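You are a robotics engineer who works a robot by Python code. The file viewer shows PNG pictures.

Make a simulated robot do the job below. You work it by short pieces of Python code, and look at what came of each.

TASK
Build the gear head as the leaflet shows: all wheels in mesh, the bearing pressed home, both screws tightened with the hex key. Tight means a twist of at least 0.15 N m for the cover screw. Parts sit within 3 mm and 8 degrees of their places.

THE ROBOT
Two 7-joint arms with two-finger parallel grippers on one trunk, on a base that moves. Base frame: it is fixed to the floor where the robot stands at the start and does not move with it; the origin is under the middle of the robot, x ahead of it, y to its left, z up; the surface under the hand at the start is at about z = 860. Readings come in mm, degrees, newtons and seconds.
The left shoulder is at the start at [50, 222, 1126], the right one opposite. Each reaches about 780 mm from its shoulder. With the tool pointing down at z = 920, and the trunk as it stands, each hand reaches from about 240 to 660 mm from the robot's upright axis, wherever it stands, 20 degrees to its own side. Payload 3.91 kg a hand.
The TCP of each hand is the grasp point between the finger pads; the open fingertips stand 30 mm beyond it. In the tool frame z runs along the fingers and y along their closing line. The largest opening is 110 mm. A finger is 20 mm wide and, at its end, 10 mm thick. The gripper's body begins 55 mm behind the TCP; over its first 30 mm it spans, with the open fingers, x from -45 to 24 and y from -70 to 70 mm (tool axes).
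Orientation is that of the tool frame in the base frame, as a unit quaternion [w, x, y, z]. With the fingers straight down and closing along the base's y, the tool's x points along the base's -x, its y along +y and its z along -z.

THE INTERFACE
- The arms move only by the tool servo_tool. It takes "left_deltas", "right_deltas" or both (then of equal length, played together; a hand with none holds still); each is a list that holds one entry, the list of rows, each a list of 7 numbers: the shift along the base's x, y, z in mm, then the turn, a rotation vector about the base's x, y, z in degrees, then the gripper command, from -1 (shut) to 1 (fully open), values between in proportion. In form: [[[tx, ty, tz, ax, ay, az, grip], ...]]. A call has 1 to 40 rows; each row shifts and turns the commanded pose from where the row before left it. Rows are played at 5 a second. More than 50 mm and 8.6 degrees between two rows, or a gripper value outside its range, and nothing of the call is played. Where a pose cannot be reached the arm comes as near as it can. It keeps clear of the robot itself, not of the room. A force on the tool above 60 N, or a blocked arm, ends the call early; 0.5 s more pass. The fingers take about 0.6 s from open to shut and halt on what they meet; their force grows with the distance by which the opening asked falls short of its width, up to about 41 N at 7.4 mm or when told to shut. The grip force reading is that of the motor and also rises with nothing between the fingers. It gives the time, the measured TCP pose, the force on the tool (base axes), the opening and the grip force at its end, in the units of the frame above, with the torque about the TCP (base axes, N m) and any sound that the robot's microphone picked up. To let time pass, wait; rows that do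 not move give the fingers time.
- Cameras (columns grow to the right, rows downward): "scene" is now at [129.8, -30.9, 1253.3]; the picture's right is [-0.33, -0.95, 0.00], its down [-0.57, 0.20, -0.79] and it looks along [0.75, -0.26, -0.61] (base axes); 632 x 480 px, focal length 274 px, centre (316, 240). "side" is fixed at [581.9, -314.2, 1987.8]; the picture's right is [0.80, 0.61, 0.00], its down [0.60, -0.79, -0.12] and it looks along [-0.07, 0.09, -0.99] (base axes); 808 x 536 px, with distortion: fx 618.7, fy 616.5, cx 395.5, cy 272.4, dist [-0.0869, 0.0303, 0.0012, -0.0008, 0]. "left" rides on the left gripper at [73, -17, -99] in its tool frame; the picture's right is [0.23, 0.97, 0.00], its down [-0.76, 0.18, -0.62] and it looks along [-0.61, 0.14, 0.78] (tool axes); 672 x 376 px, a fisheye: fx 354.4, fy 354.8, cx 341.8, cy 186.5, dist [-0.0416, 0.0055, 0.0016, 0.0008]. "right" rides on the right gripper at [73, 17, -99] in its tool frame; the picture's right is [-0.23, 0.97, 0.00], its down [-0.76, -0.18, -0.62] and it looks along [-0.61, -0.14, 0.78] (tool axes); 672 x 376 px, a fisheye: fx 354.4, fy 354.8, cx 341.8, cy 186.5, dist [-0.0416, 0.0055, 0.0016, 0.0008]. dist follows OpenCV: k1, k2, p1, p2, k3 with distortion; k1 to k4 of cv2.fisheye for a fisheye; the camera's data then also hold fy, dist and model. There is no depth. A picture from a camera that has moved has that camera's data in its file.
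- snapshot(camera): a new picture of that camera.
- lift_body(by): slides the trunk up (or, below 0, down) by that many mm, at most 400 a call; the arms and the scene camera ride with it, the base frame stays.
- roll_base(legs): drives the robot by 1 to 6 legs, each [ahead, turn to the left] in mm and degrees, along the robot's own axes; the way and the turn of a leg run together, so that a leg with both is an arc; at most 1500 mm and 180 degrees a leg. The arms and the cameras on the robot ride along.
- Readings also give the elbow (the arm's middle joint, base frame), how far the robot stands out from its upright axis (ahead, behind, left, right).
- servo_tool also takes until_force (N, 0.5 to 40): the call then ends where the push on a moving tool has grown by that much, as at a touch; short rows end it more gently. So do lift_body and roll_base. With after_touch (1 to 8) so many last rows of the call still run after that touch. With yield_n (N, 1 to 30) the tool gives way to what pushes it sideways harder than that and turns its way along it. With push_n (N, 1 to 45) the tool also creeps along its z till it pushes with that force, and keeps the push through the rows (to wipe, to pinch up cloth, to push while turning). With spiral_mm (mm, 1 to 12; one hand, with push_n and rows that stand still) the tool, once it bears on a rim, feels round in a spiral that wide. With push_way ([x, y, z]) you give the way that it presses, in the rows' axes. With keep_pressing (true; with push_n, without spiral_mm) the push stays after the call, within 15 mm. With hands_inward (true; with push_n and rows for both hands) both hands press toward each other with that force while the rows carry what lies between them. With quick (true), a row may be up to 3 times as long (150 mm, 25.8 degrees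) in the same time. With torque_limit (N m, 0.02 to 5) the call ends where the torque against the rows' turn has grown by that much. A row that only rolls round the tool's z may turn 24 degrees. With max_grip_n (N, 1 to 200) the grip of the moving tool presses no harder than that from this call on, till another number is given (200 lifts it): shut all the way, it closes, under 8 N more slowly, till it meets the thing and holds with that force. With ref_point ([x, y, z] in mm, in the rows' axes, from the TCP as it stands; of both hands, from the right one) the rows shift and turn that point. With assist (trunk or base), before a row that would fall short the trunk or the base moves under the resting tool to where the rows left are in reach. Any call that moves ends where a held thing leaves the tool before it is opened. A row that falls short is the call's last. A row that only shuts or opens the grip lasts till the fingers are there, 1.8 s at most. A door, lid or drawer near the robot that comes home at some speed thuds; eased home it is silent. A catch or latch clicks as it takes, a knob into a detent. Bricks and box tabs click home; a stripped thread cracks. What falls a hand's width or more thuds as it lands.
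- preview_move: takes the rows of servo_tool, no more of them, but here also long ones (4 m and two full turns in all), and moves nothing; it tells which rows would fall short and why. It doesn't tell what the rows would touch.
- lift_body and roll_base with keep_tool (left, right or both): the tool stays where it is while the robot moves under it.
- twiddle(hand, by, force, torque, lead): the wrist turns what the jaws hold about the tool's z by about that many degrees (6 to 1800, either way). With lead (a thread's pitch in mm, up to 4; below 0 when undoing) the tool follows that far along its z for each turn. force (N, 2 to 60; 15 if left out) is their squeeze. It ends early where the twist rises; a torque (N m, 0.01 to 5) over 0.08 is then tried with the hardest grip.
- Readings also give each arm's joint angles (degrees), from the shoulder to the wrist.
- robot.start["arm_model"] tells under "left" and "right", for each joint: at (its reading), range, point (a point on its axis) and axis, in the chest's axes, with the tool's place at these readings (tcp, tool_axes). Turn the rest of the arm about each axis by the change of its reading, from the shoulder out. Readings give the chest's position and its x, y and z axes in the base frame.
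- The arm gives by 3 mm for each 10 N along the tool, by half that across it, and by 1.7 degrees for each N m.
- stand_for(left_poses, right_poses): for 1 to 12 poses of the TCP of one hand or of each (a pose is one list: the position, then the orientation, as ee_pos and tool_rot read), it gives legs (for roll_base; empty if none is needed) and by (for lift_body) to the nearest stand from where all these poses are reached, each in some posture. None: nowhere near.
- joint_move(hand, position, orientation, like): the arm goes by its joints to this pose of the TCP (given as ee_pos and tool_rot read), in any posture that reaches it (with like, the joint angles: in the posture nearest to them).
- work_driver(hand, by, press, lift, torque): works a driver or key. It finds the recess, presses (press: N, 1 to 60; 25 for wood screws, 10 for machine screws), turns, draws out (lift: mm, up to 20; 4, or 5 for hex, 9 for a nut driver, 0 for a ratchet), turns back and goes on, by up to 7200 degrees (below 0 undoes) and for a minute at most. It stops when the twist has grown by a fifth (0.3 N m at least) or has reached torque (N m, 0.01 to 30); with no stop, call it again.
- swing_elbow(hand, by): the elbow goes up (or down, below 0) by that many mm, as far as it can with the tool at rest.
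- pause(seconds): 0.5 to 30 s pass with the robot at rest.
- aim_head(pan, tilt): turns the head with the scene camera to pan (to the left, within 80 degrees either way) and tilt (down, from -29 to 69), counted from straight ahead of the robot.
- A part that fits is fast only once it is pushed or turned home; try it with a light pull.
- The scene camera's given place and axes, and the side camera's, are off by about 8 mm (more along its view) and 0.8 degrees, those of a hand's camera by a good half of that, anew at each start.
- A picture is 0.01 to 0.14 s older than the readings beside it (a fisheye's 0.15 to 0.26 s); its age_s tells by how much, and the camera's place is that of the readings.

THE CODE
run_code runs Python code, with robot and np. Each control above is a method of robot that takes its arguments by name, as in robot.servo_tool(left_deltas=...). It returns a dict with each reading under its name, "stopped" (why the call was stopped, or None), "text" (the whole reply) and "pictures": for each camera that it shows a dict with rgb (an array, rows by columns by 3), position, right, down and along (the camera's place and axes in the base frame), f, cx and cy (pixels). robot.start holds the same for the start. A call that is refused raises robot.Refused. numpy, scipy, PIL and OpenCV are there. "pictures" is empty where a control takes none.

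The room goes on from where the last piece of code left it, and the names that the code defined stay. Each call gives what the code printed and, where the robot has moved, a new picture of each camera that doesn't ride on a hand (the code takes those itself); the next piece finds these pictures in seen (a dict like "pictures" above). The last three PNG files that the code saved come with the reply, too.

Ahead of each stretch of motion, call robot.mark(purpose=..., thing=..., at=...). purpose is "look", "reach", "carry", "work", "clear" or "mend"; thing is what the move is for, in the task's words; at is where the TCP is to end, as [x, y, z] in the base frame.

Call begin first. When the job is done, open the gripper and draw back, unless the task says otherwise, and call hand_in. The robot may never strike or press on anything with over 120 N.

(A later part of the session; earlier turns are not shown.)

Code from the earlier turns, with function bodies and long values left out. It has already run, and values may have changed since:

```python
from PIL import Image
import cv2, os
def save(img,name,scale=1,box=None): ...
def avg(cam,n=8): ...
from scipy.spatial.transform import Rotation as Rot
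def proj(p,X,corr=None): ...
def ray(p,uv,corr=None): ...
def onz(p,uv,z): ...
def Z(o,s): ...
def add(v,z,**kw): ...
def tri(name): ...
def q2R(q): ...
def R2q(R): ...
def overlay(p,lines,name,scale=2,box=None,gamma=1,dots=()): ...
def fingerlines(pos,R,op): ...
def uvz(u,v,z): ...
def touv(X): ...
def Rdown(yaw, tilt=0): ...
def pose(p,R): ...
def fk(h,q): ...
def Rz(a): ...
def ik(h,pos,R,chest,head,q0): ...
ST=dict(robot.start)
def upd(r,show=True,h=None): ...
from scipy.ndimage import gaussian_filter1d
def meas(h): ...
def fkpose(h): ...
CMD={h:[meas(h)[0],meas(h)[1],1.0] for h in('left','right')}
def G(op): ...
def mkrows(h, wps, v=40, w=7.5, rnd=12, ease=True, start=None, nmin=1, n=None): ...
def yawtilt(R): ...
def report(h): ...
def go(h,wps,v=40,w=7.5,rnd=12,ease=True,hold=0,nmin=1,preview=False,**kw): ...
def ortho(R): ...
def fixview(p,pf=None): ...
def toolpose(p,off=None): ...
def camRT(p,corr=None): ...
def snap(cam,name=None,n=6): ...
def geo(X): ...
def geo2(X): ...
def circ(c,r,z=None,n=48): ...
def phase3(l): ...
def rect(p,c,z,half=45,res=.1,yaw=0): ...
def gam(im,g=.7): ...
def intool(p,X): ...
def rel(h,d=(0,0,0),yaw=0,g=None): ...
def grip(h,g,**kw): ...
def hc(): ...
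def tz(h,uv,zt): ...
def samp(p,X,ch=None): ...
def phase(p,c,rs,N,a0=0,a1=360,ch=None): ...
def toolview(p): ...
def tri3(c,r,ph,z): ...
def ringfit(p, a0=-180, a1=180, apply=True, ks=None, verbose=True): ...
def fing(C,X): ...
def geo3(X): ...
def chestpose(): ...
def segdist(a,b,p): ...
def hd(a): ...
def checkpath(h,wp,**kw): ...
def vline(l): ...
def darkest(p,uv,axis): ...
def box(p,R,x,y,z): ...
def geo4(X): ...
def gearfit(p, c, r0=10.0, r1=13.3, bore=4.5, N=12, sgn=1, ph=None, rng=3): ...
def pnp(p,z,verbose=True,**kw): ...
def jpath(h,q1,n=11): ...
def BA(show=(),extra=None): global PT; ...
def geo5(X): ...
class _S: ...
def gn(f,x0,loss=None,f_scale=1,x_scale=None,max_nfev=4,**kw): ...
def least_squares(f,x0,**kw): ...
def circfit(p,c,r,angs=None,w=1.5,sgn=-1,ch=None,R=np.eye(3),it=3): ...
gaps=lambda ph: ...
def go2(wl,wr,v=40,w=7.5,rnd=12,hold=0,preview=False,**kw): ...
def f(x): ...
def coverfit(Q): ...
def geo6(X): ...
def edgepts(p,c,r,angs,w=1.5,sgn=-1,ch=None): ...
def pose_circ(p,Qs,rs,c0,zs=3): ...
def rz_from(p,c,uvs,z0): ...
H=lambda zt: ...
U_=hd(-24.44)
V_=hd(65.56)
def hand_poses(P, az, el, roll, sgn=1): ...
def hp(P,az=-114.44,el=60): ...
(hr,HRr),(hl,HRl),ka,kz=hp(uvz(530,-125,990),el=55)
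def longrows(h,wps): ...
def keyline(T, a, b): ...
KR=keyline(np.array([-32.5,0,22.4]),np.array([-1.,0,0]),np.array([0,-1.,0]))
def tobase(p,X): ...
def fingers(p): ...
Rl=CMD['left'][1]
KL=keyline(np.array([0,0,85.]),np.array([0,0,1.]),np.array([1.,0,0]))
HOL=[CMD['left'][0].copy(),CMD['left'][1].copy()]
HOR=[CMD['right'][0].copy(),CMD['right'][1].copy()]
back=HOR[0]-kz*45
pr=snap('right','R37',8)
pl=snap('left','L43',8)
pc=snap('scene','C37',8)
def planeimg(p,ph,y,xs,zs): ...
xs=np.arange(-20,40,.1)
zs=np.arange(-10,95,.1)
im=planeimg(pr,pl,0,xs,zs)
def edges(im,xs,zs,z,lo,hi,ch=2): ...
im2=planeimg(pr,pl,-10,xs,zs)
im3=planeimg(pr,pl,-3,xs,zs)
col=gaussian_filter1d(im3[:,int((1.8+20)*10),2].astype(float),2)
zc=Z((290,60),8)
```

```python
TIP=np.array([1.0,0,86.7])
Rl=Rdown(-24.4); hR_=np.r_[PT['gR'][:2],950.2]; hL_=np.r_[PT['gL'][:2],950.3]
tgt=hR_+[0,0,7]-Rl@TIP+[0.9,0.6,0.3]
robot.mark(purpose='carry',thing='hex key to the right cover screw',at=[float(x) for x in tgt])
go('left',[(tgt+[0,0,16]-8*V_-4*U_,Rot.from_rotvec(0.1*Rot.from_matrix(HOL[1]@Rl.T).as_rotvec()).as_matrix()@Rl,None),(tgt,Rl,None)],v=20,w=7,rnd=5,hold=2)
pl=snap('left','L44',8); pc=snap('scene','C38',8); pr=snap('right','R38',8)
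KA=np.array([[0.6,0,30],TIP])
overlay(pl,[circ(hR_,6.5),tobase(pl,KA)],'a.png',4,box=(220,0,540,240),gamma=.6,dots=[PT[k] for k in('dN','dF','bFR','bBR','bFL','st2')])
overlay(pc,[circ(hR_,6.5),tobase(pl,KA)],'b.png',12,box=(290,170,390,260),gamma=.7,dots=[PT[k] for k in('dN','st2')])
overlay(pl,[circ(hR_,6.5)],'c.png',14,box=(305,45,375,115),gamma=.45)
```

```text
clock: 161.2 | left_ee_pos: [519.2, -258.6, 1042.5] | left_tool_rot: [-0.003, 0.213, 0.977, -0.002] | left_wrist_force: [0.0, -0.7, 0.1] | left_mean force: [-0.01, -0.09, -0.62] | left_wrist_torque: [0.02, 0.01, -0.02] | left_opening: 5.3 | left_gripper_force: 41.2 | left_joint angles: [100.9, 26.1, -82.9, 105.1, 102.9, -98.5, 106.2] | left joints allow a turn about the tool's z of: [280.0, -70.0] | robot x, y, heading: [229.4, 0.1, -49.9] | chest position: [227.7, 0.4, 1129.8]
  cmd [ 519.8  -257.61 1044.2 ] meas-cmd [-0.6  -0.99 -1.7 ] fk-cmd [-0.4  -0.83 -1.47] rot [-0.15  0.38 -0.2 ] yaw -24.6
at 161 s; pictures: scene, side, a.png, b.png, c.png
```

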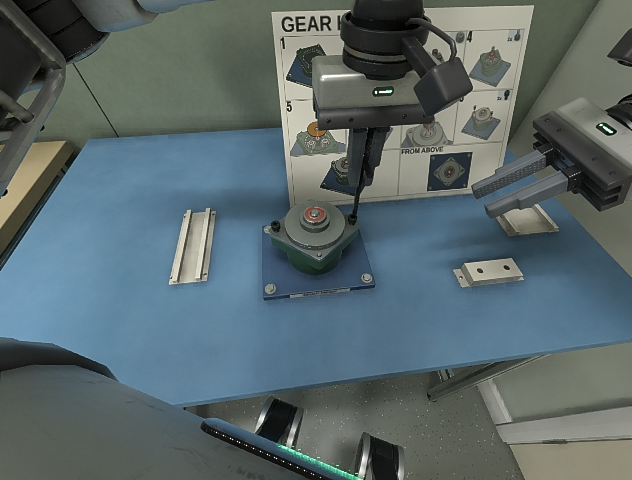

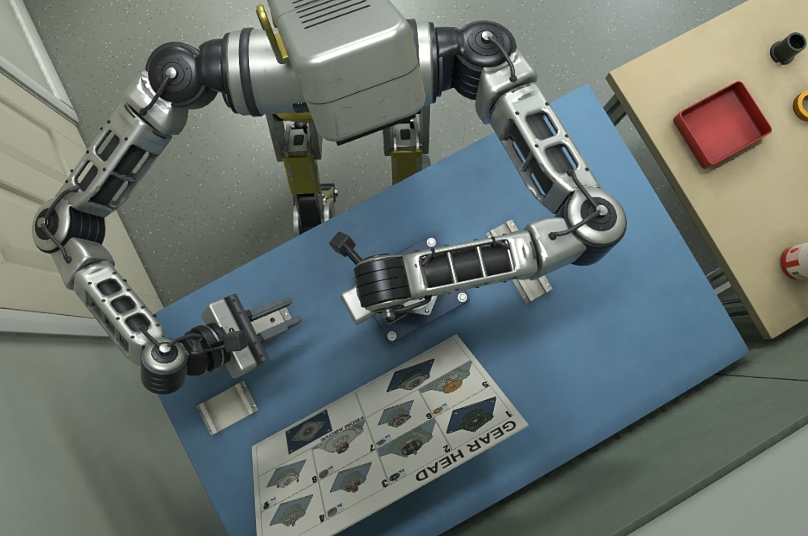

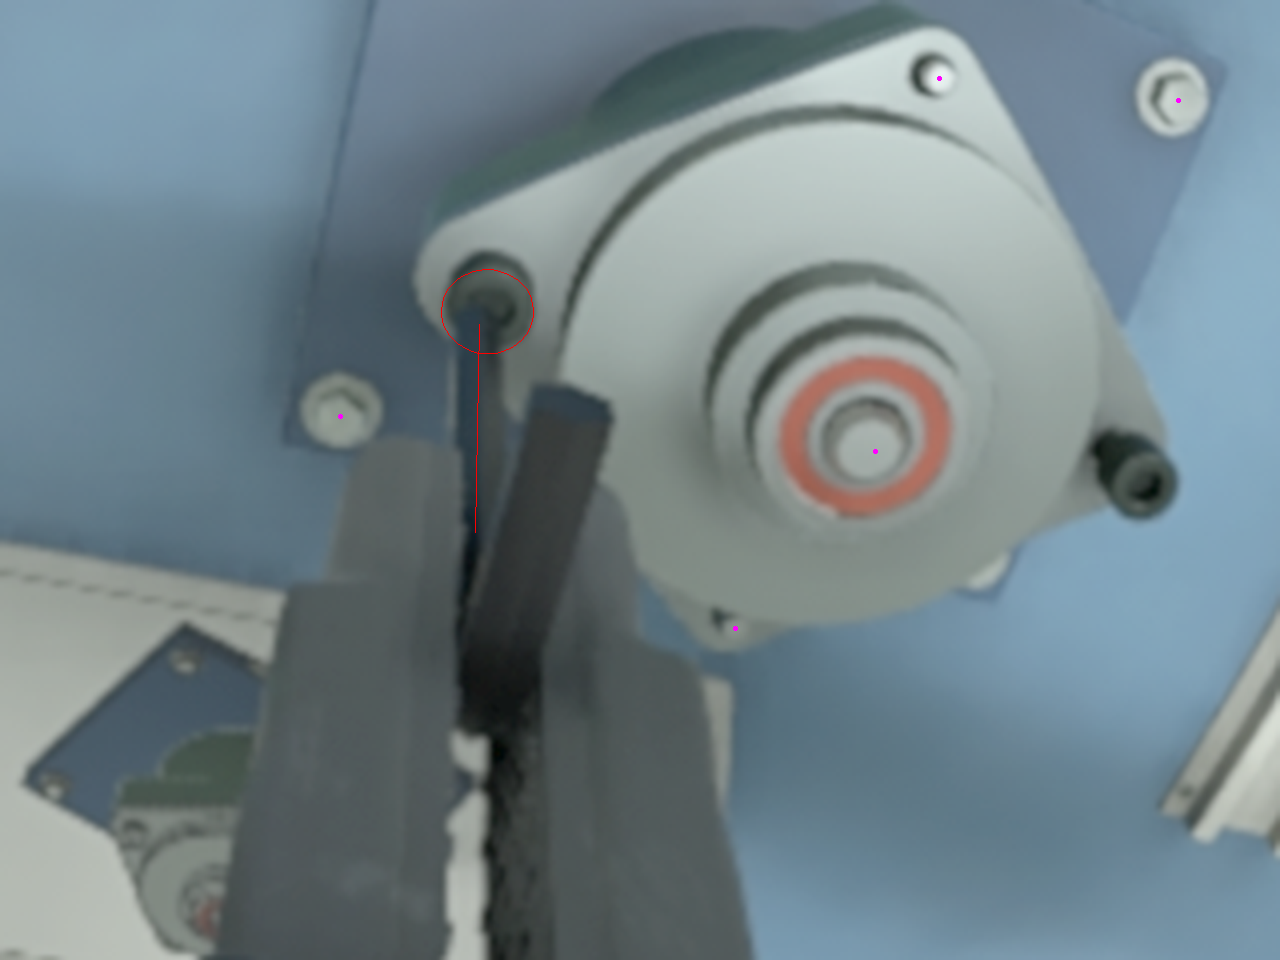

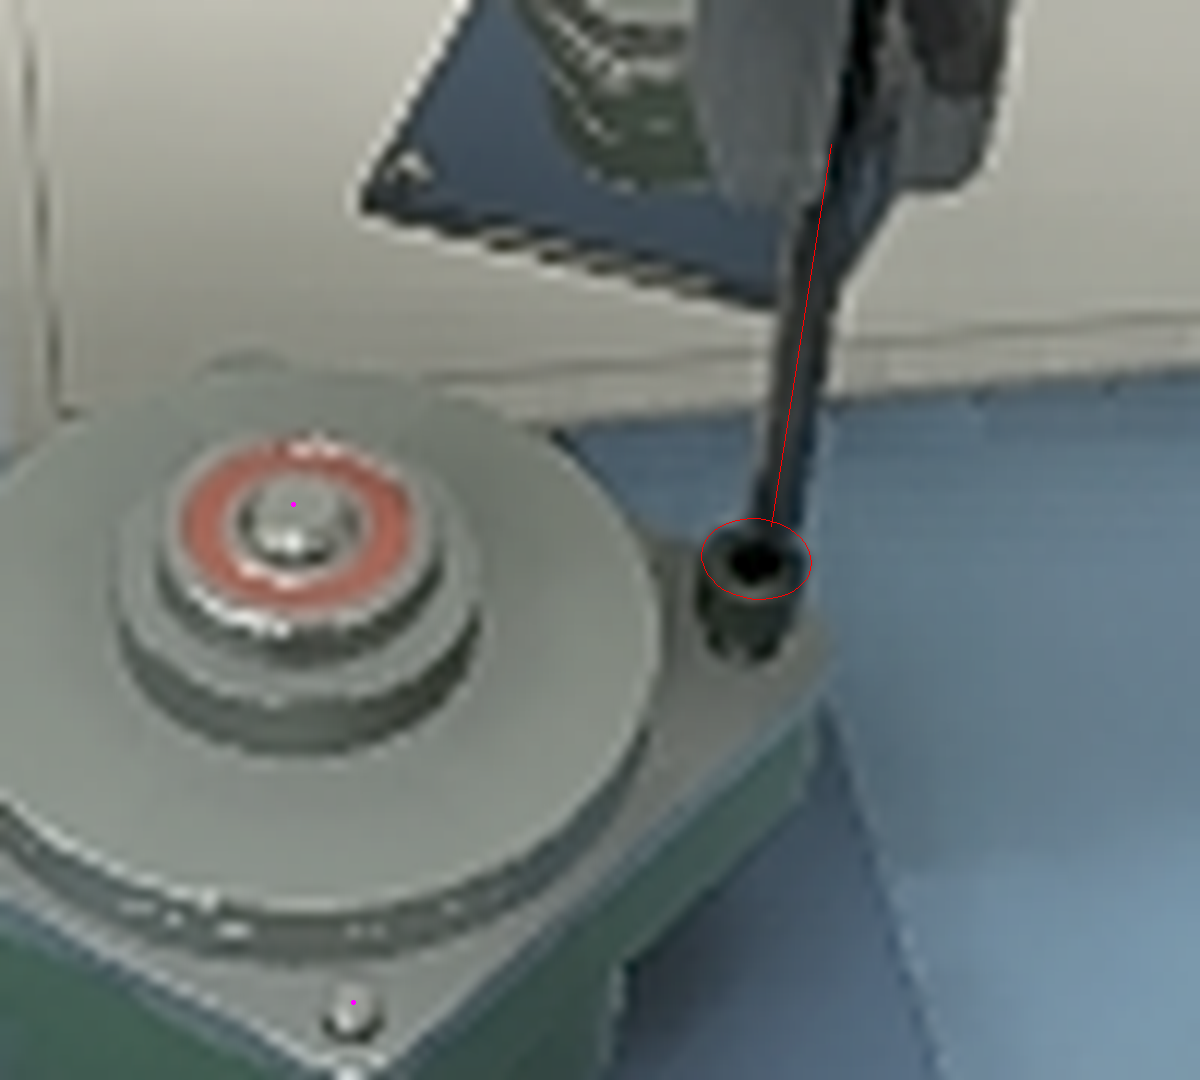

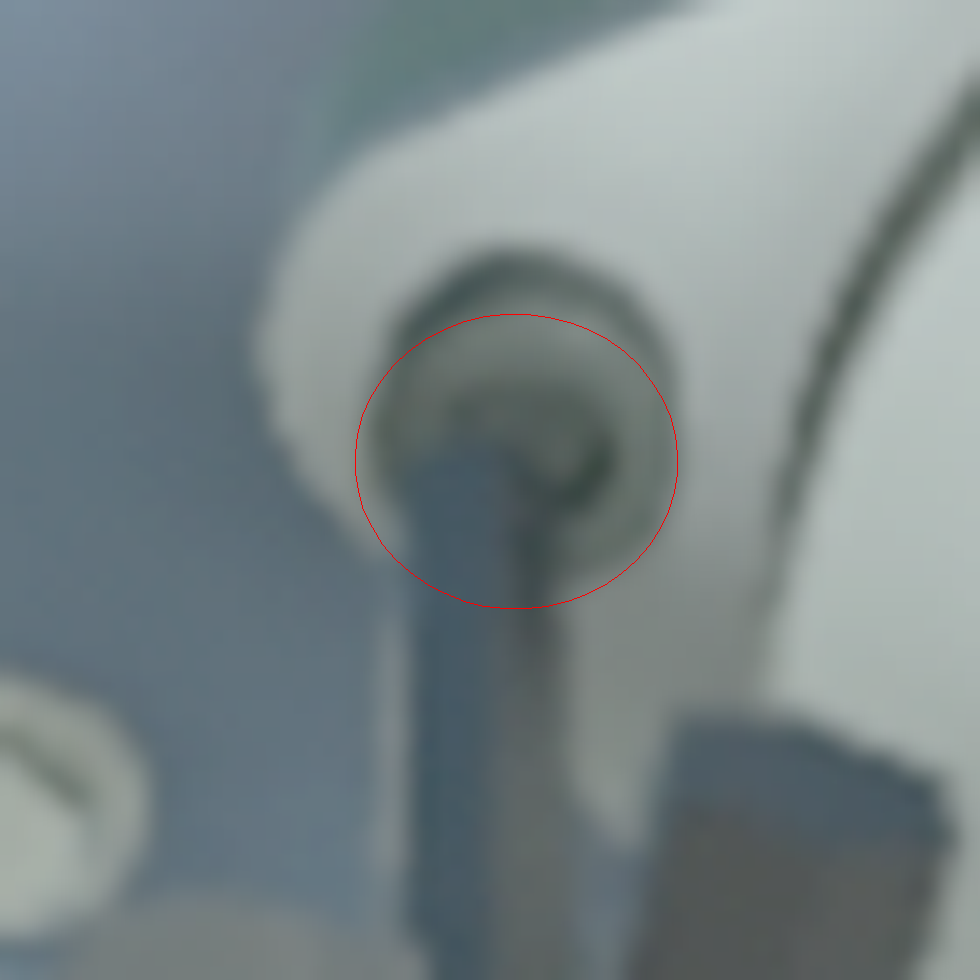

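```python
PT['sR']=hR_; PT['sL']=hL_
pnp(pl,Z((220,0),4),sR=(490,308,.4),sL=(1143,484,.4),dN=(938,78,.4),bFL=(1176,99,.5),bBR=(341,414,.5))
g=intool(pl,hR_); print('head in tool',g)
d=g-TIP; d[2]=0
robot.mark(purpose='work',thing='right cover screw, with the hex key',at=[float(hR_[0]),float(hR_[1]),1027.])
if np.linalg.norm(d)<3:
    go('left',[rel('left',CMD['left'][1]@d)])
    r=robot.work_driver(hand='left',by=2400,press=10,lift=5,torque=0.25)
    upd(r,h='left')
    CMD['left']=[(meas('left')[0]+fkpose('left')[0])/2,meas('left')[1],-1]
pl=snap('left','L45',8); pc=snap('scene','C39',8); pr=snap('right','R39',8)
overlay(pl,[circ(hR_,6.5,943.8),tobase(pl,KA)],'a.png',4,box=(190,0,510,240),gamma=.6,dots=[PT[k] for k in('dN','dF','bFR','bBR','bFL','st2')])
overlay(pc,[circ(hR_,6.5,943.8),tobase(pl,KA)],'b.png',12,box=(290,170,390,260),gamma=.7,dots=[PT[k] for k in('dN','st2')])
overlay(pr,[circ(hR_,6.5,935.8)],'c.png',10,box=(340,0,450,60),gamma=.6)
```

```text
off [-0.13 -0.25  1.97  0.03 -0.   -0.  ] res [-0.52 -0.02  1.16  2.07 -0.65 -0.99 -0.24 -0.41  0.58 -0.71] tool [ 518.91 -259.25 1044.37]
head in tool [ 0.87  1.38 94.17]
clock: 161.9 | left_ee_pos: [520.3, -255.4, 1044.1] | left_tool_rot: [-0.003, 0.213, 0.977, -0.002] | left_wrist_force: [-1.5, 0.2, -0.6] | left_wrist_torque: [-0.05, 0.0, -0.01] | left_opening: 5.3 | left_gripper_force: 41.2 | left_joint angles: [100.9, 26.4, -82.8, 105.5, 103.0, -98.5, 106.3] | left joints allow a turn about the tool's z of: [280.0, -70.0] | robot x, y, heading: [229.4, 0.1, -49.9] | chest position: [227.7, 0.3, 1129.8]
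  cmd [ 520.49 -256.42 1044.2 ] meas-cmd [-0.19  1.02 -0.1 ] fk-cmd [-0.99 -0.41 -1.22] rot [-0.15  0.38 -0.2 ] yaw -24.6
clock: 224.0 | left_ee_pos: [519.2, -256.8, 1040.0] | left_tool_rot: [-0.002, 0.751, -0.66, -0.004] | left_wrist_force: [0.4, 0.2, -0.2] | left_wrist_torque: [0.0, -0.02, 0.0] | left_opening: 5.3 | left_gripper_force: 40.7 | left_joint angles: [93.1, 24.8, -74.3, 105.5, 97.9, -105.7, -130.4] | robot x, y, heading: [229.4, 0.1, -49.9] | chest position: [227.9, -0.4, 1131.0] | turned: 897.0
at 224 s; pictures: scene, side, a.png, b.png, c.png
```

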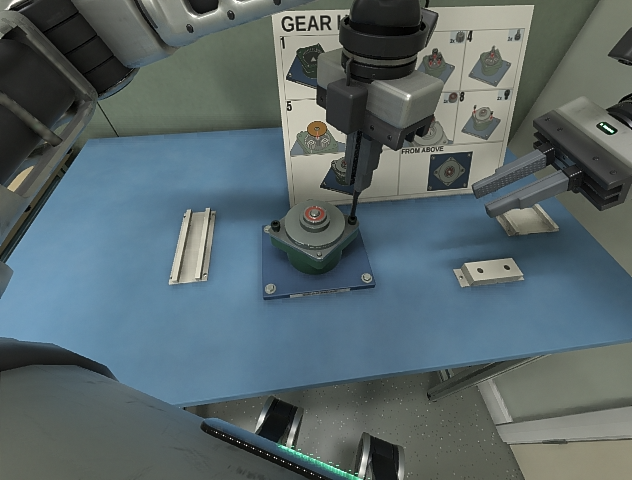

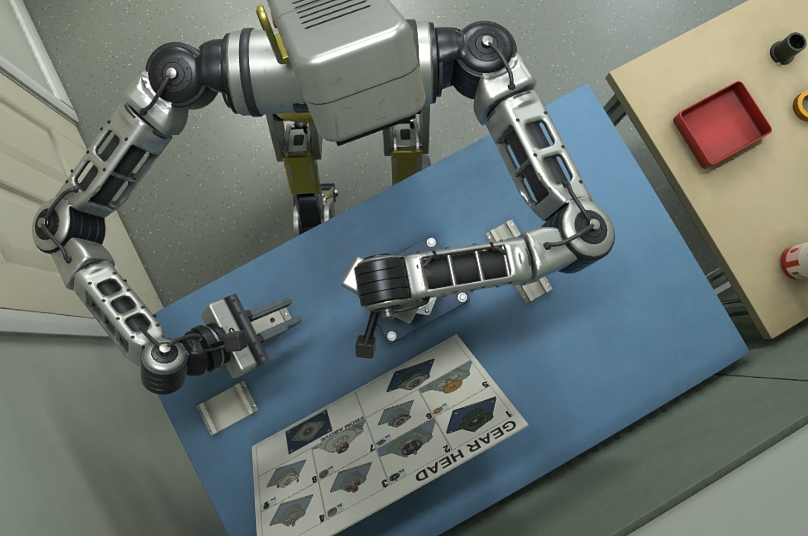

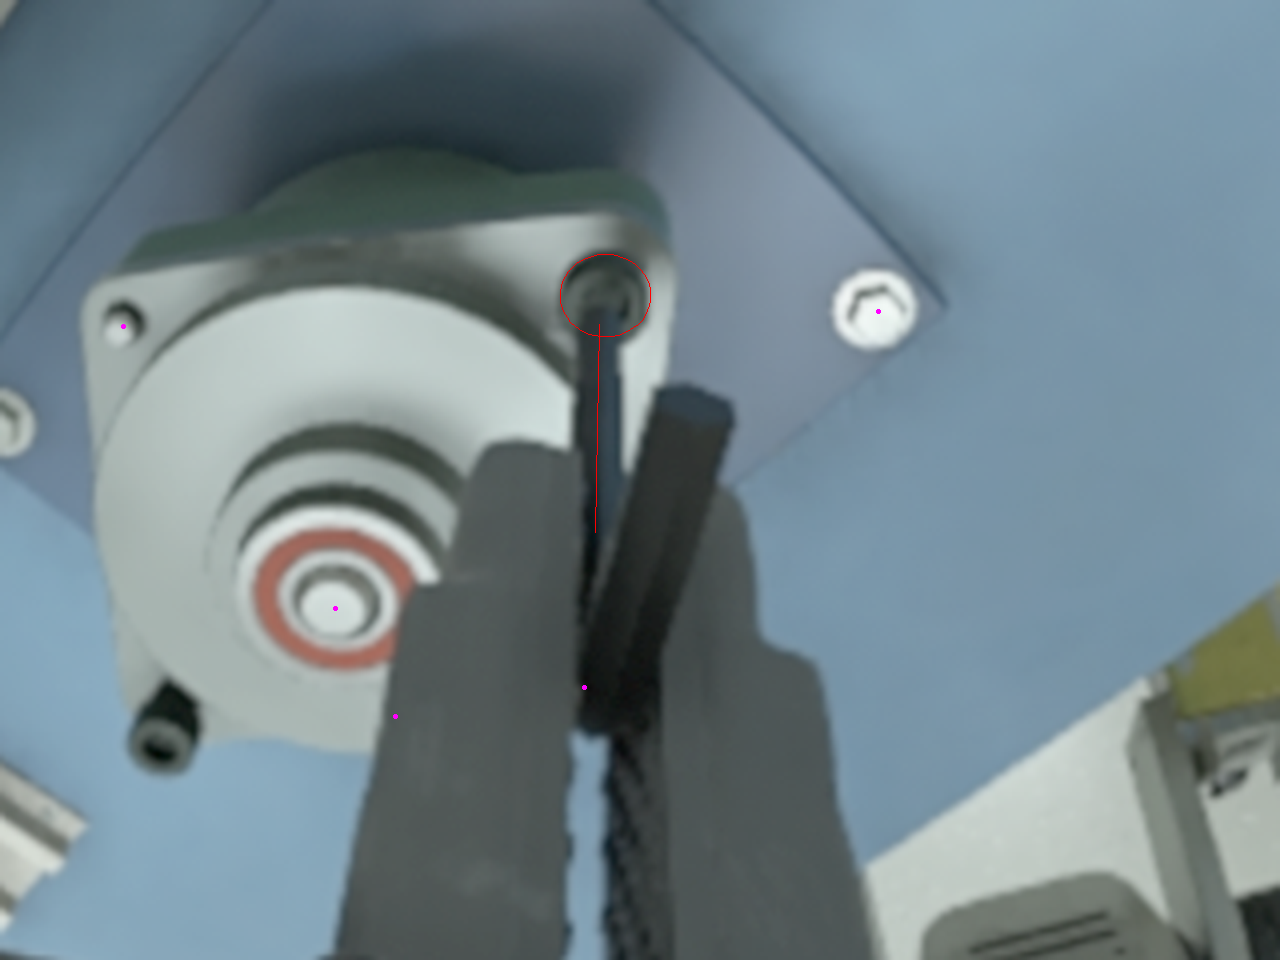

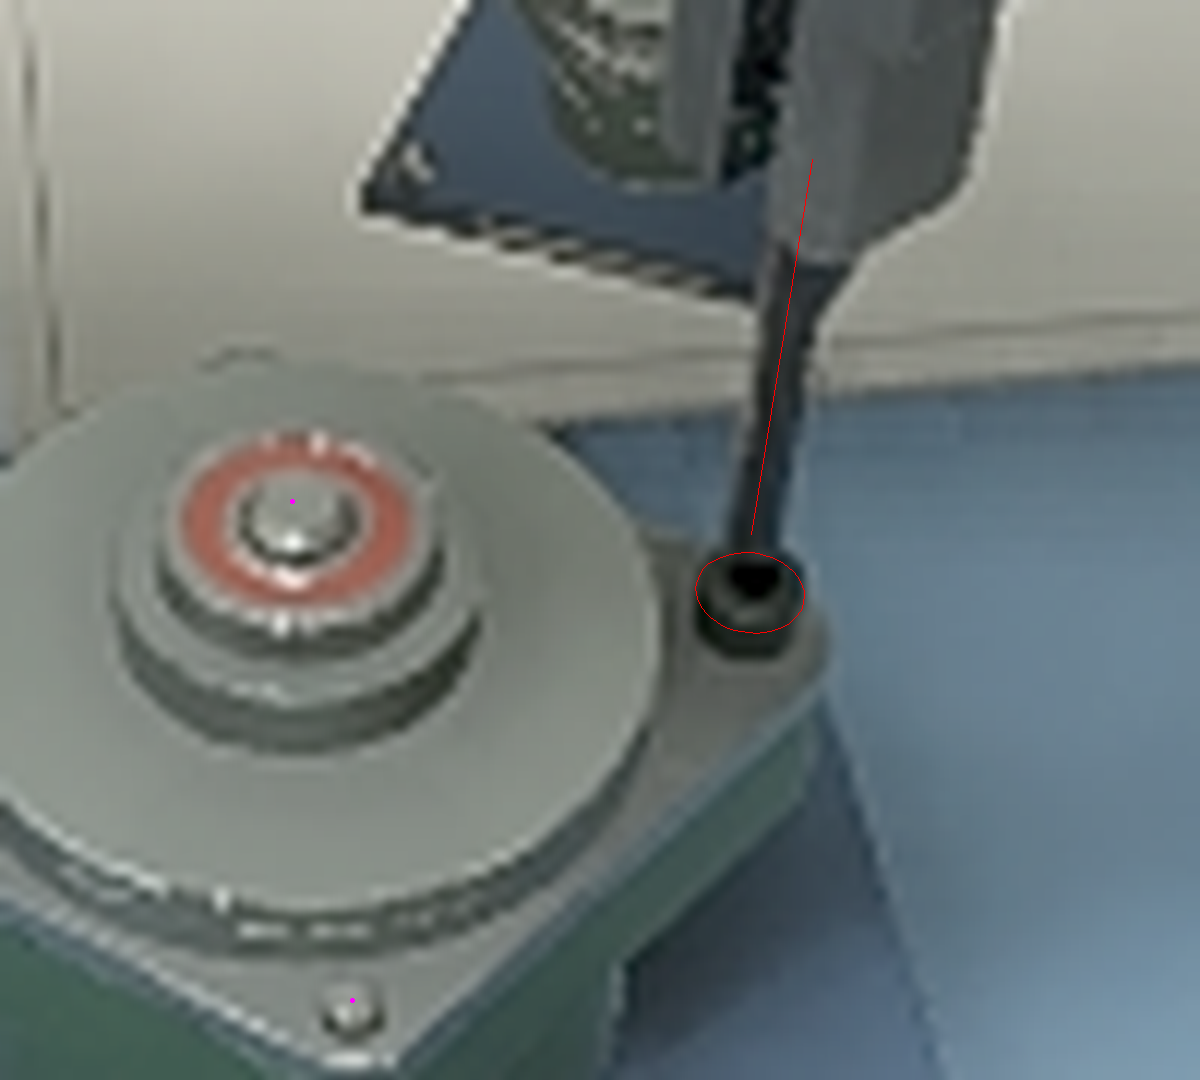

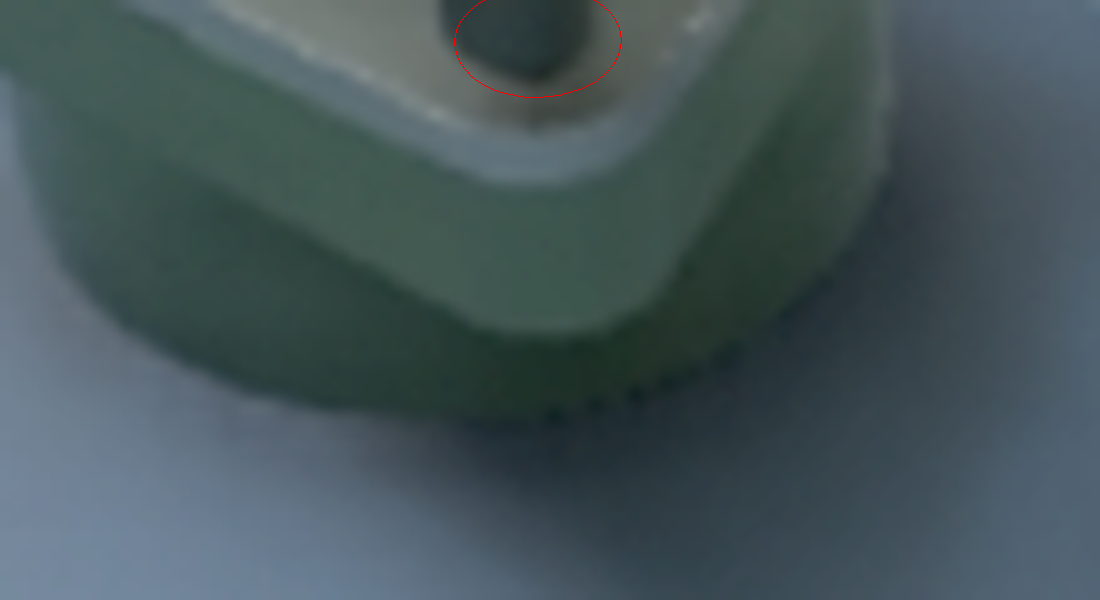

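```python
print(intool(pl,np.r_[PT['gR'][:2],947]))
r=robot.work_driver(hand='left',by=1500,press=10,lift=5,torque=0.25)
upd(r,h='left')
CMD['left']=[(meas('left')[0]+fkpose('left')[0])/2,meas('left')[1],-1]
pl=snap('left','L46',8); pc=snap('scene','C40',8); pr=snap('right','R40',8)
overlay(pl,[circ(hR_,6.5,943.8),tobase(pl,KA)],'a.png',4,box=(190,0,510,240),gamma=.6,dots=[PT[k] for k in('dN','dF','bFR','bBR','bFL','st2')])
overlay(pc,[circ(hR_,6.5,943.8),tobase(pl,KA)],'b.png',12,box=(290,170,390,260),gamma=.7,dots=[PT[k] for k in('dN','st2')])
overlay(pr,[circ(hR_,6.5,935.8)],'c.png',10,box=(340,0,450,60),gamma=.6)
```

```text
[ 1.64  0.66 93.38]
clock: 270.1 | left_ee_pos: [520.0, -256.1, 1026.9] | left_tool_rot: [0.007, 0.96, -0.281, -0.011] | left_wrist_force: [0.1, -0.1, -0.1] | left_wrist_torque: [-0.01, 0.03, -0.02] | left_opening: 5.2 | left_gripper_force: 40.9 | left_joint angles: [93.2, 26.5, -76.9, 106.7, 97.9, -101.7, -81.1] | robot x, y, heading: [229.4, 0.2, -49.9] | chest position: [227.9, -0.3, 1131.0] | turned: 990.0 | stopped: the twist has grown
at 270 s; pictures: scene, side, a.png, b.png, c.png
```

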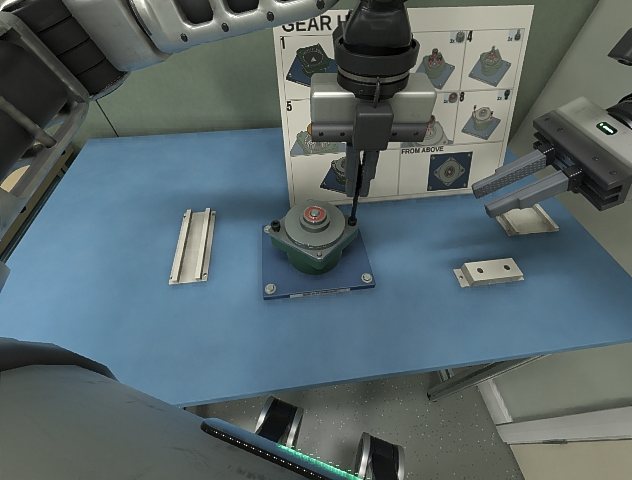

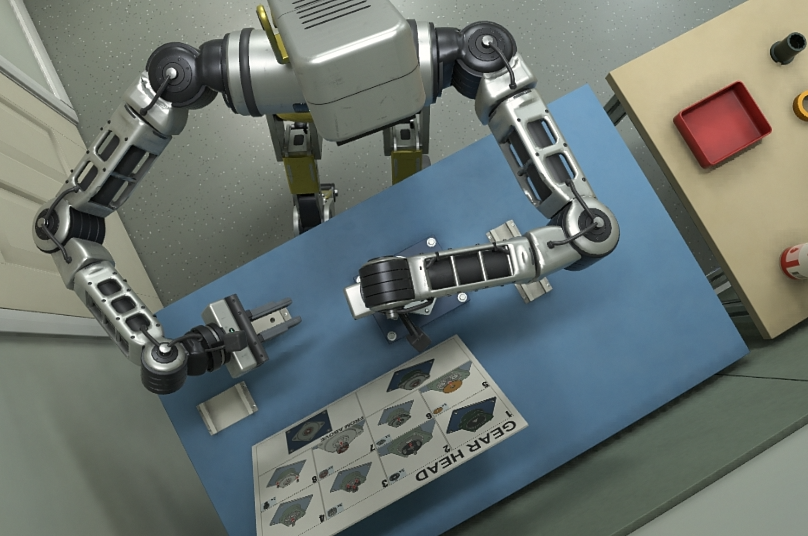

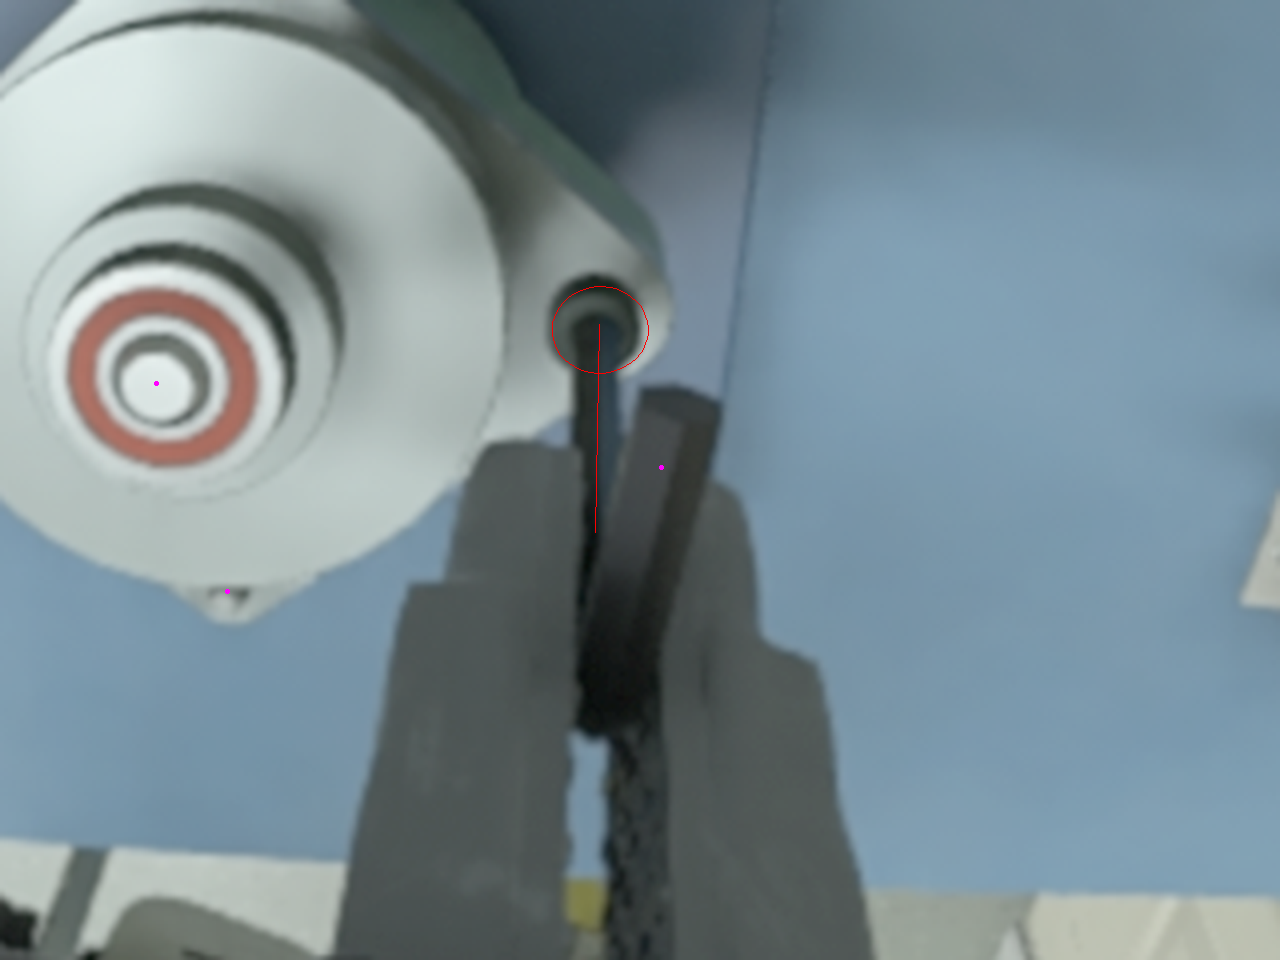

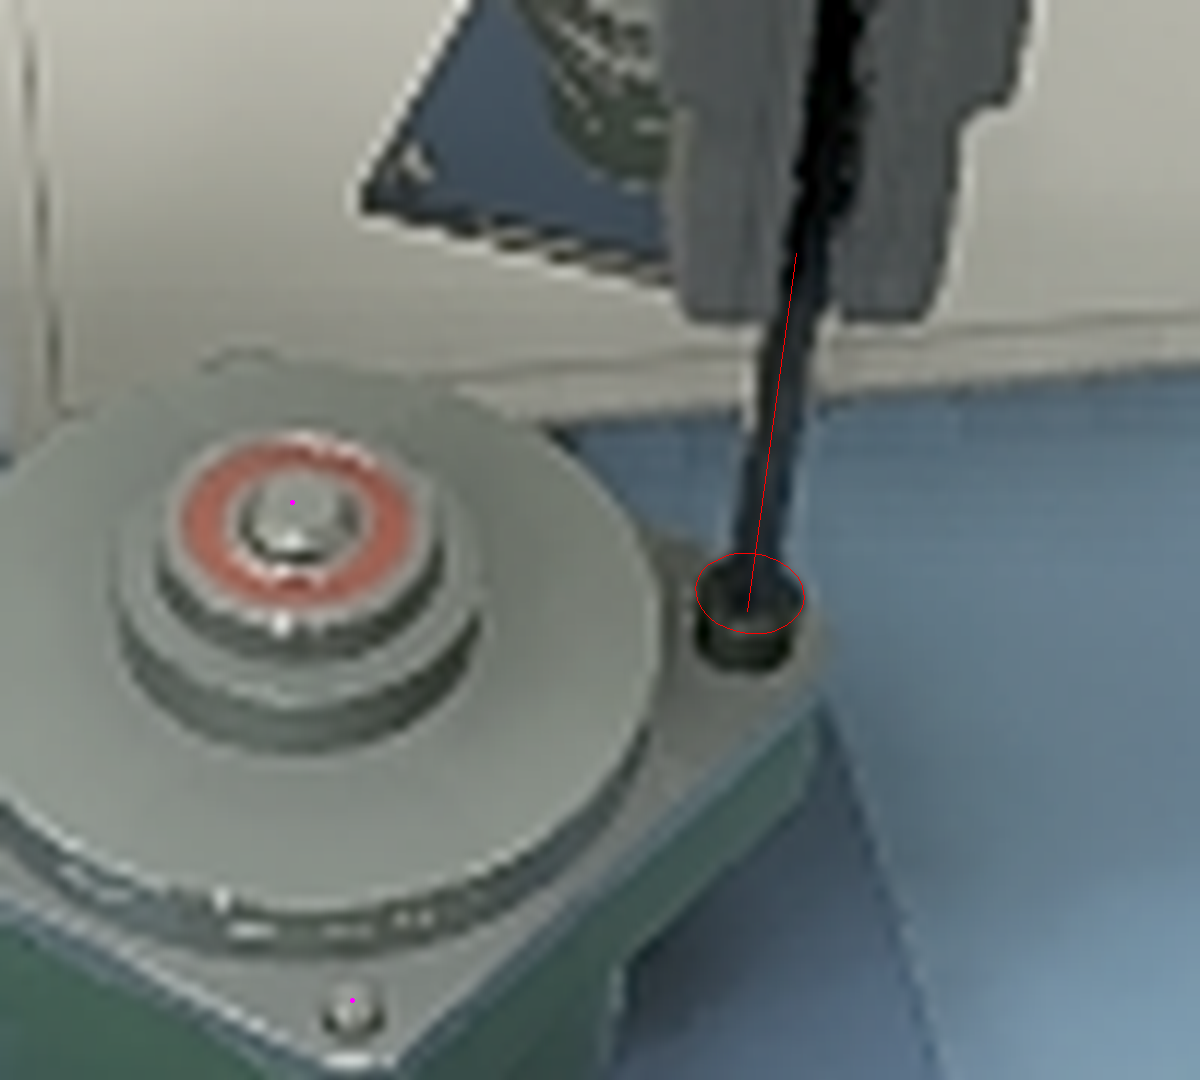

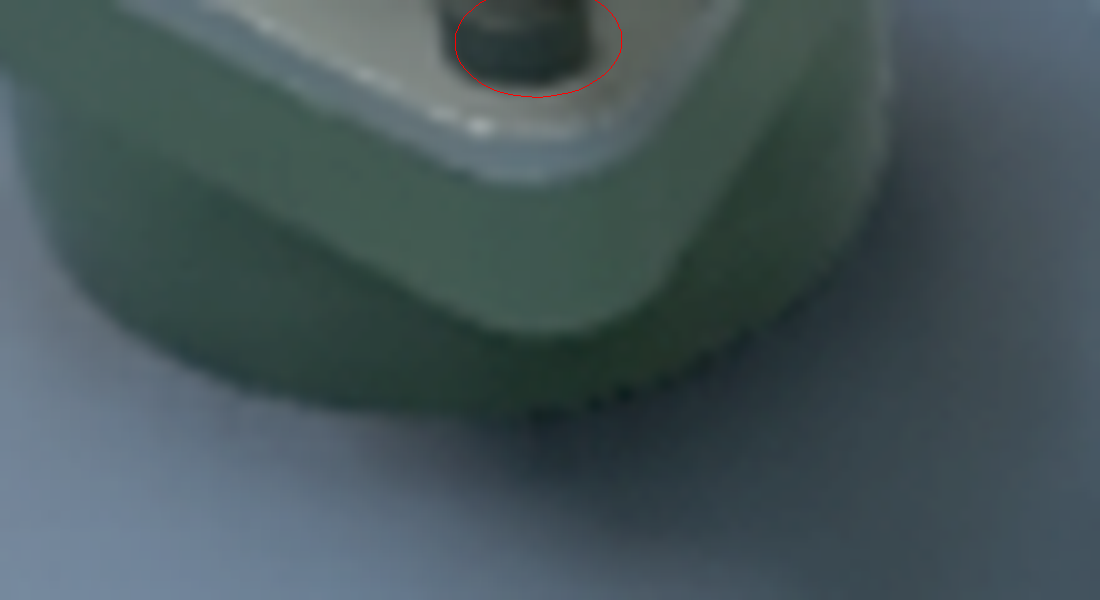

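```python
print(r['text'])
def nip(target=0.24,step=2.0,maxn=14):
    log=[]
    for i in range(maxn):
        zt=CMD['left'][1][:,2]; dz=1.6 if i==0 else 0
        row=[float(x) for x in np.r_[zt*dz,zt*step,-1]]
        r=upd(robot.servo_tool(left_deltas=[[row]]),show=False)
        CMD['left']=[CMD['left'][0]+zt*dz,Rot.from_rotvec(np.radians(zt*step)).as_matrix()@CMD['left'][1],-1]
        tq=-np.dot(r['left_wrist_torque'],zt); log.append(tq)
        print(i,r['clock'],'tq',round(tq,3),r['left_wrist_force'],r['left_wrist_torque'],r['left_opening'],r['left_joint angles'][-1],r['stopped'],[l for l in r['text'].split('\n') if 'sound' in l or 'heard' in l])
        if tq>=target or r['stopped']: break
    return log
lg=nip()
pl=snap('left','L47',8)
overlay(pl,[circ(hR_,6.5,943.8),tobase(pl,KA)],'a.png',4,box=(190,0,510,240),gamma=.6)
```

```text
clock: 270.1
left_ee_pos: [520.0, -256.1, 1026.9]
left_tool_rot: [0.007, 0.96, -0.281, -0.011]
left_wrist_force: [0.1, -0.1, -0.1]
left_wrist_torque: [-0.01, 0.03, -0.02]
left_opening: 5.2
left_gripper_force: 40.9
left_joint angles: [93.2, 26.5, -76.9, 106.7, 97.9, -101.7, -81.1]
left_elbow: [695.7, -28.6, 1149.3]
right_ee_pos: [406.1, -383.8, 1028.4]
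right_tool_rot: [-0.25, 0.747, 0.478, 0.39]
right_wrist_force: [0.0, 0.3, -0.6]
right_wrist_torque: [-0.04, 0.0, 0.01]
right_opening: 21.7
right_gripper_force: 0.0
right_joint angles: [70.5, 46.4, -61.2, 94.5, -50.8, 84.7, -67.5]
right_elbow: [65.9, -468.1, 1064.4]
trunk travel left (down, up): [-372.0, 111.0]
robot x, y, heading: [229.4, 0.2, -49.9]
stands out: [533.0, 293.0, 398.0, 498.0]
chest position: [227.9, -0.3, 1131.0]
chest axes: [[0.6422, -0.7665, 0.0], [0.7665, 0.6422, 0.0], [0.0, 0.0, 1.0]]
head pan, tilt: [18.0, 51.9]
turned: 990.0
stopped: the twist has grown
0 270.5 tq 0.01 [-0.5, -0.6, 2.2] [0.0, 0.04, 0.01] 5.2 -82.5 None []
1 270.9 tq 0.01 [-0.5, -0.4, 2.6] [0.01, 0.01, 0.01] 5.2 -84.5 None []
2 271.4 tq 0.249 [-0.3, 0.8, 3.2] [-0.02, -0.11, 0.25] 5.2 -86.2 None []
at 271 s; pictures: scene, side, a.png
```

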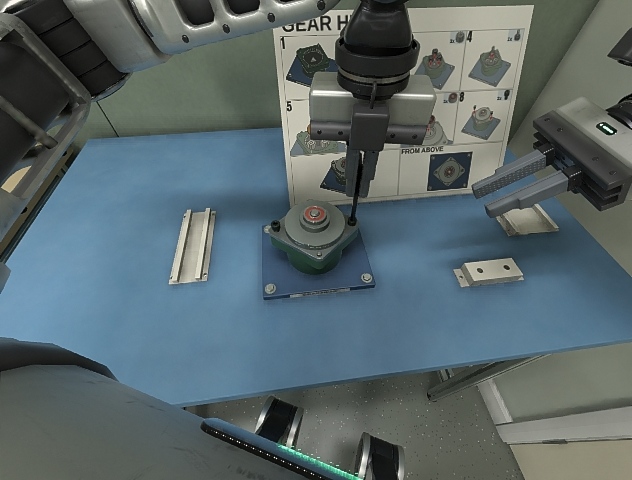

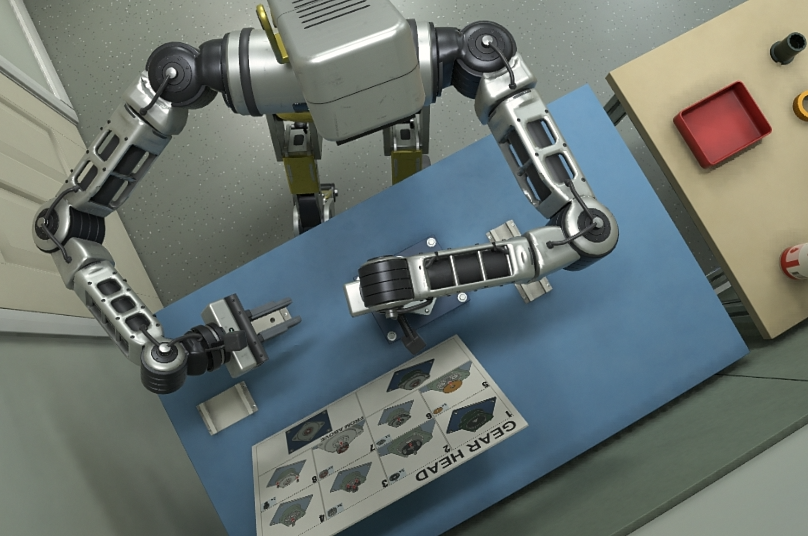

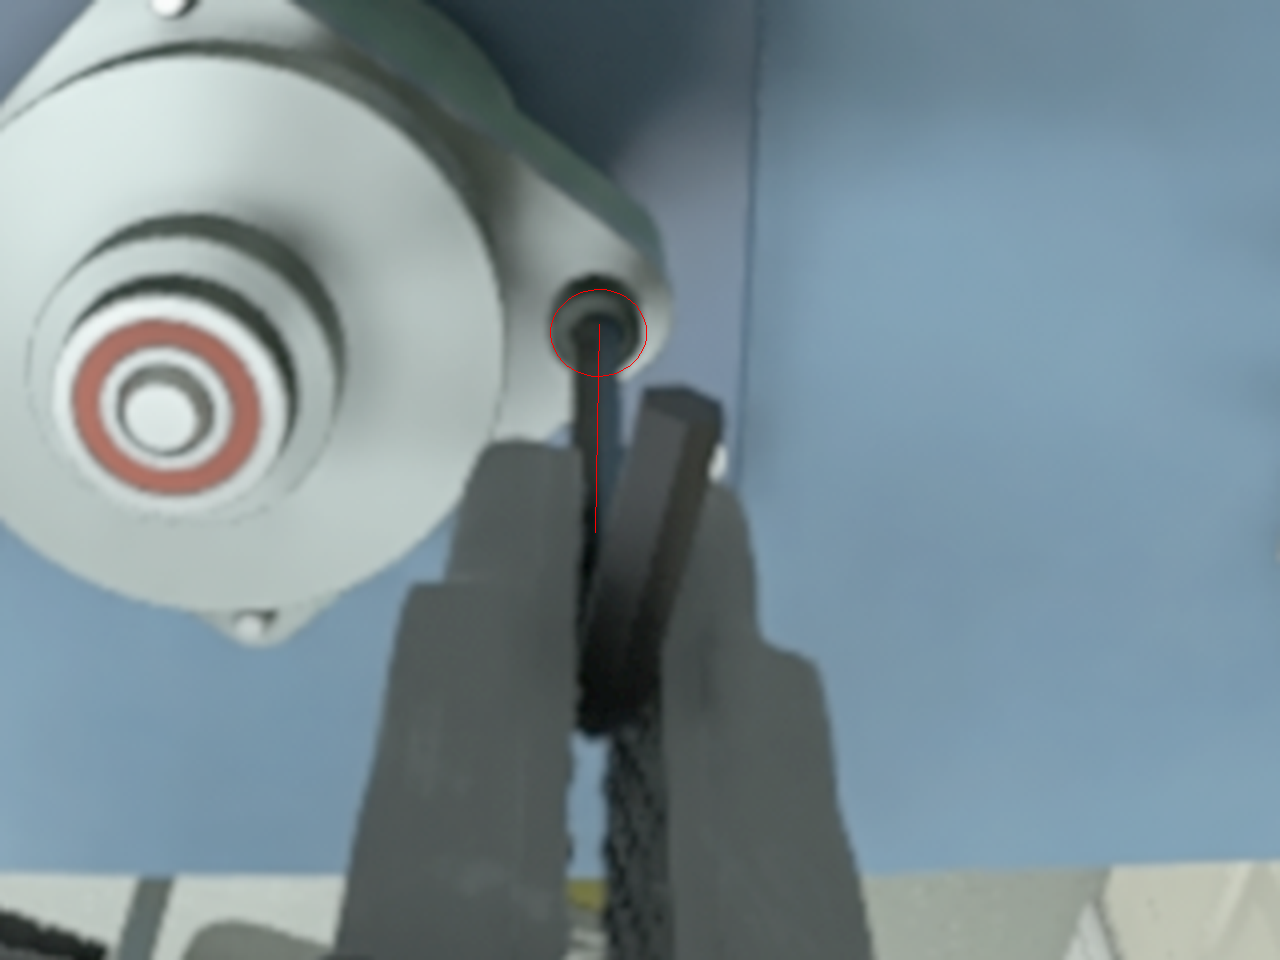

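```python
r=upd(robot.pause(seconds=0.5),h='left')
tq=-np.dot(r['left_wrist_torque'],CMD['left'][1][:,2]); print('held torque',tq)
if tq>0.17:
    Rl=Rdown(-24.4); tgt=hL_+[0,0,6.5]-Rl@TIP+[1.2,1.4,0]
    robot.mark(purpose='carry',thing='hex key to the left cover screw',at=[float(x) for x in tgt])
    c=CMD['left'][0].copy(); Rc=CMD['left'][1]; zt=Rc[:,2]
    go('left',[(c-zt*1.5,Rz(3.5)@Rc,None),(c-zt*14,None,None)],v=5,w=3,rnd=0,ease=False)
    mid=(c+tgt)/2-22*U_; mid[2]=1068
    wp=[(c+[0,0,36]+10*V_-6*U_,Rdown(185),None),(mid,Rdown(240),None),(tgt+[0,0,16]-5*V_,Rdown(305),None),(tgt,Rl,None)]
    go('left',wp,v=20,w=8.3,rnd=6,hold=2)
    pl=snap('left','L48',8); pc=snap('scene','C41',8)
    overlay(pl,[circ(hL_,6.5),tobase(pl,KA),circ(hR_,6.5,943.8)],'a.png',4,box=(120,0,440,240),gamma=.6,dots=[PT[k] for k in('dN','dF','bFR','bBR','bFL','bBL','st2')])
    overlay(pc,[circ(hL_,6.5),tobase(pl,KA),circ(hR_,6.5,943.8)],'b.png',11,box=(250,170,370,260),gamma=.7,dots=[PT[k] for k in('dN','st2')])
    overlay(pl,[circ(hL_,6.5)],'c.png',14,box=(305,45,375,115),gamma=.45)
```

```text
clock: 271.9 | left_ee_pos: [519.6, -256.2, 1026.9] | left_tool_rot: [0.007, 0.945, -0.327, -0.009] | left_wrist_force: [-1.3, 0.3, 2.8] | left_mean force: [-1.17, 0.14, 3.16] | left_wrist_torque: [0.02, -0.12, 0.2] | left_opening: 5.2 | left_gripper_force: 40.2 | left_joint angles: [92.9, 26.3, -76.7, 106.7, 97.6, -102.1, -86.4] | robot x, y, heading: [229.4, 0.1, -49.9] | chest position: [227.7, -0.3, 1131.1]
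held torque 0.19956243985646493
clock: 273.1 | left_ee_pos: [519.1, -256.1, 1038.1] | left_tool_rot: [0.008, 0.954, -0.299, -0.009] | left_wrist_force: [-0.5, 0.1, 0.6] | left_wrist_torque: [0.03, 0.0, 0.0] | left_opening: 5.2 | left_gripper_force: 40.6 | left_joint angles: [97.8, 26.9, -79.9, 106.3, 101.3, -99.7, -83.6] | left joints allow a turn about the tool's z of: [90.0, -290.0] | robot x, y, heading: [229.4, 0.2, -49.9] | chest position: [227.9, -0.3, 1130.6]
  cmd [ 520.14 -256.38 1040.01] meas-cmd [-1.04  0.28 -1.91] fk-cmd [-0.83  0.4  -0.05] rot [-0.06 -0.14  0.33] yaw 145.2
clock: 278.6 | left_ee_pos: [565.3, -156.6, 1043.6] | left_tool_rot: [0.001, 0.21, 0.978, 0.0] | left_wrist_force: [-0.1, -0.3, -0.1] | left_mean force: [0.45, -0.02, -0.51] | left_wrist_torque: [-0.02, 0.04, 0.01] | left_opening: 5.2 | left_gripper_force: 41.2 | left_joint angles: [114.9, 48.4, -95.7, 123.9, 110.7, -91.7, 100.8] | left joints allow a turn about the tool's z of: [280.0, -70.0] | robot x, y, heading: [229.4, 0.1, -49.9] | chest position: [227.9, -0.4, 1130.8]
  cmd [ 565.41 -156.63 1043.5 ] meas-cmd [-0.11  0.03  0.1 ] fk-cmd [0.49 0.06 0.55] rot [-0.02 -0.11  0.16] yaw -24.24
at 279 s; pictures: scene, side, a.png, b.png, c.png
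```

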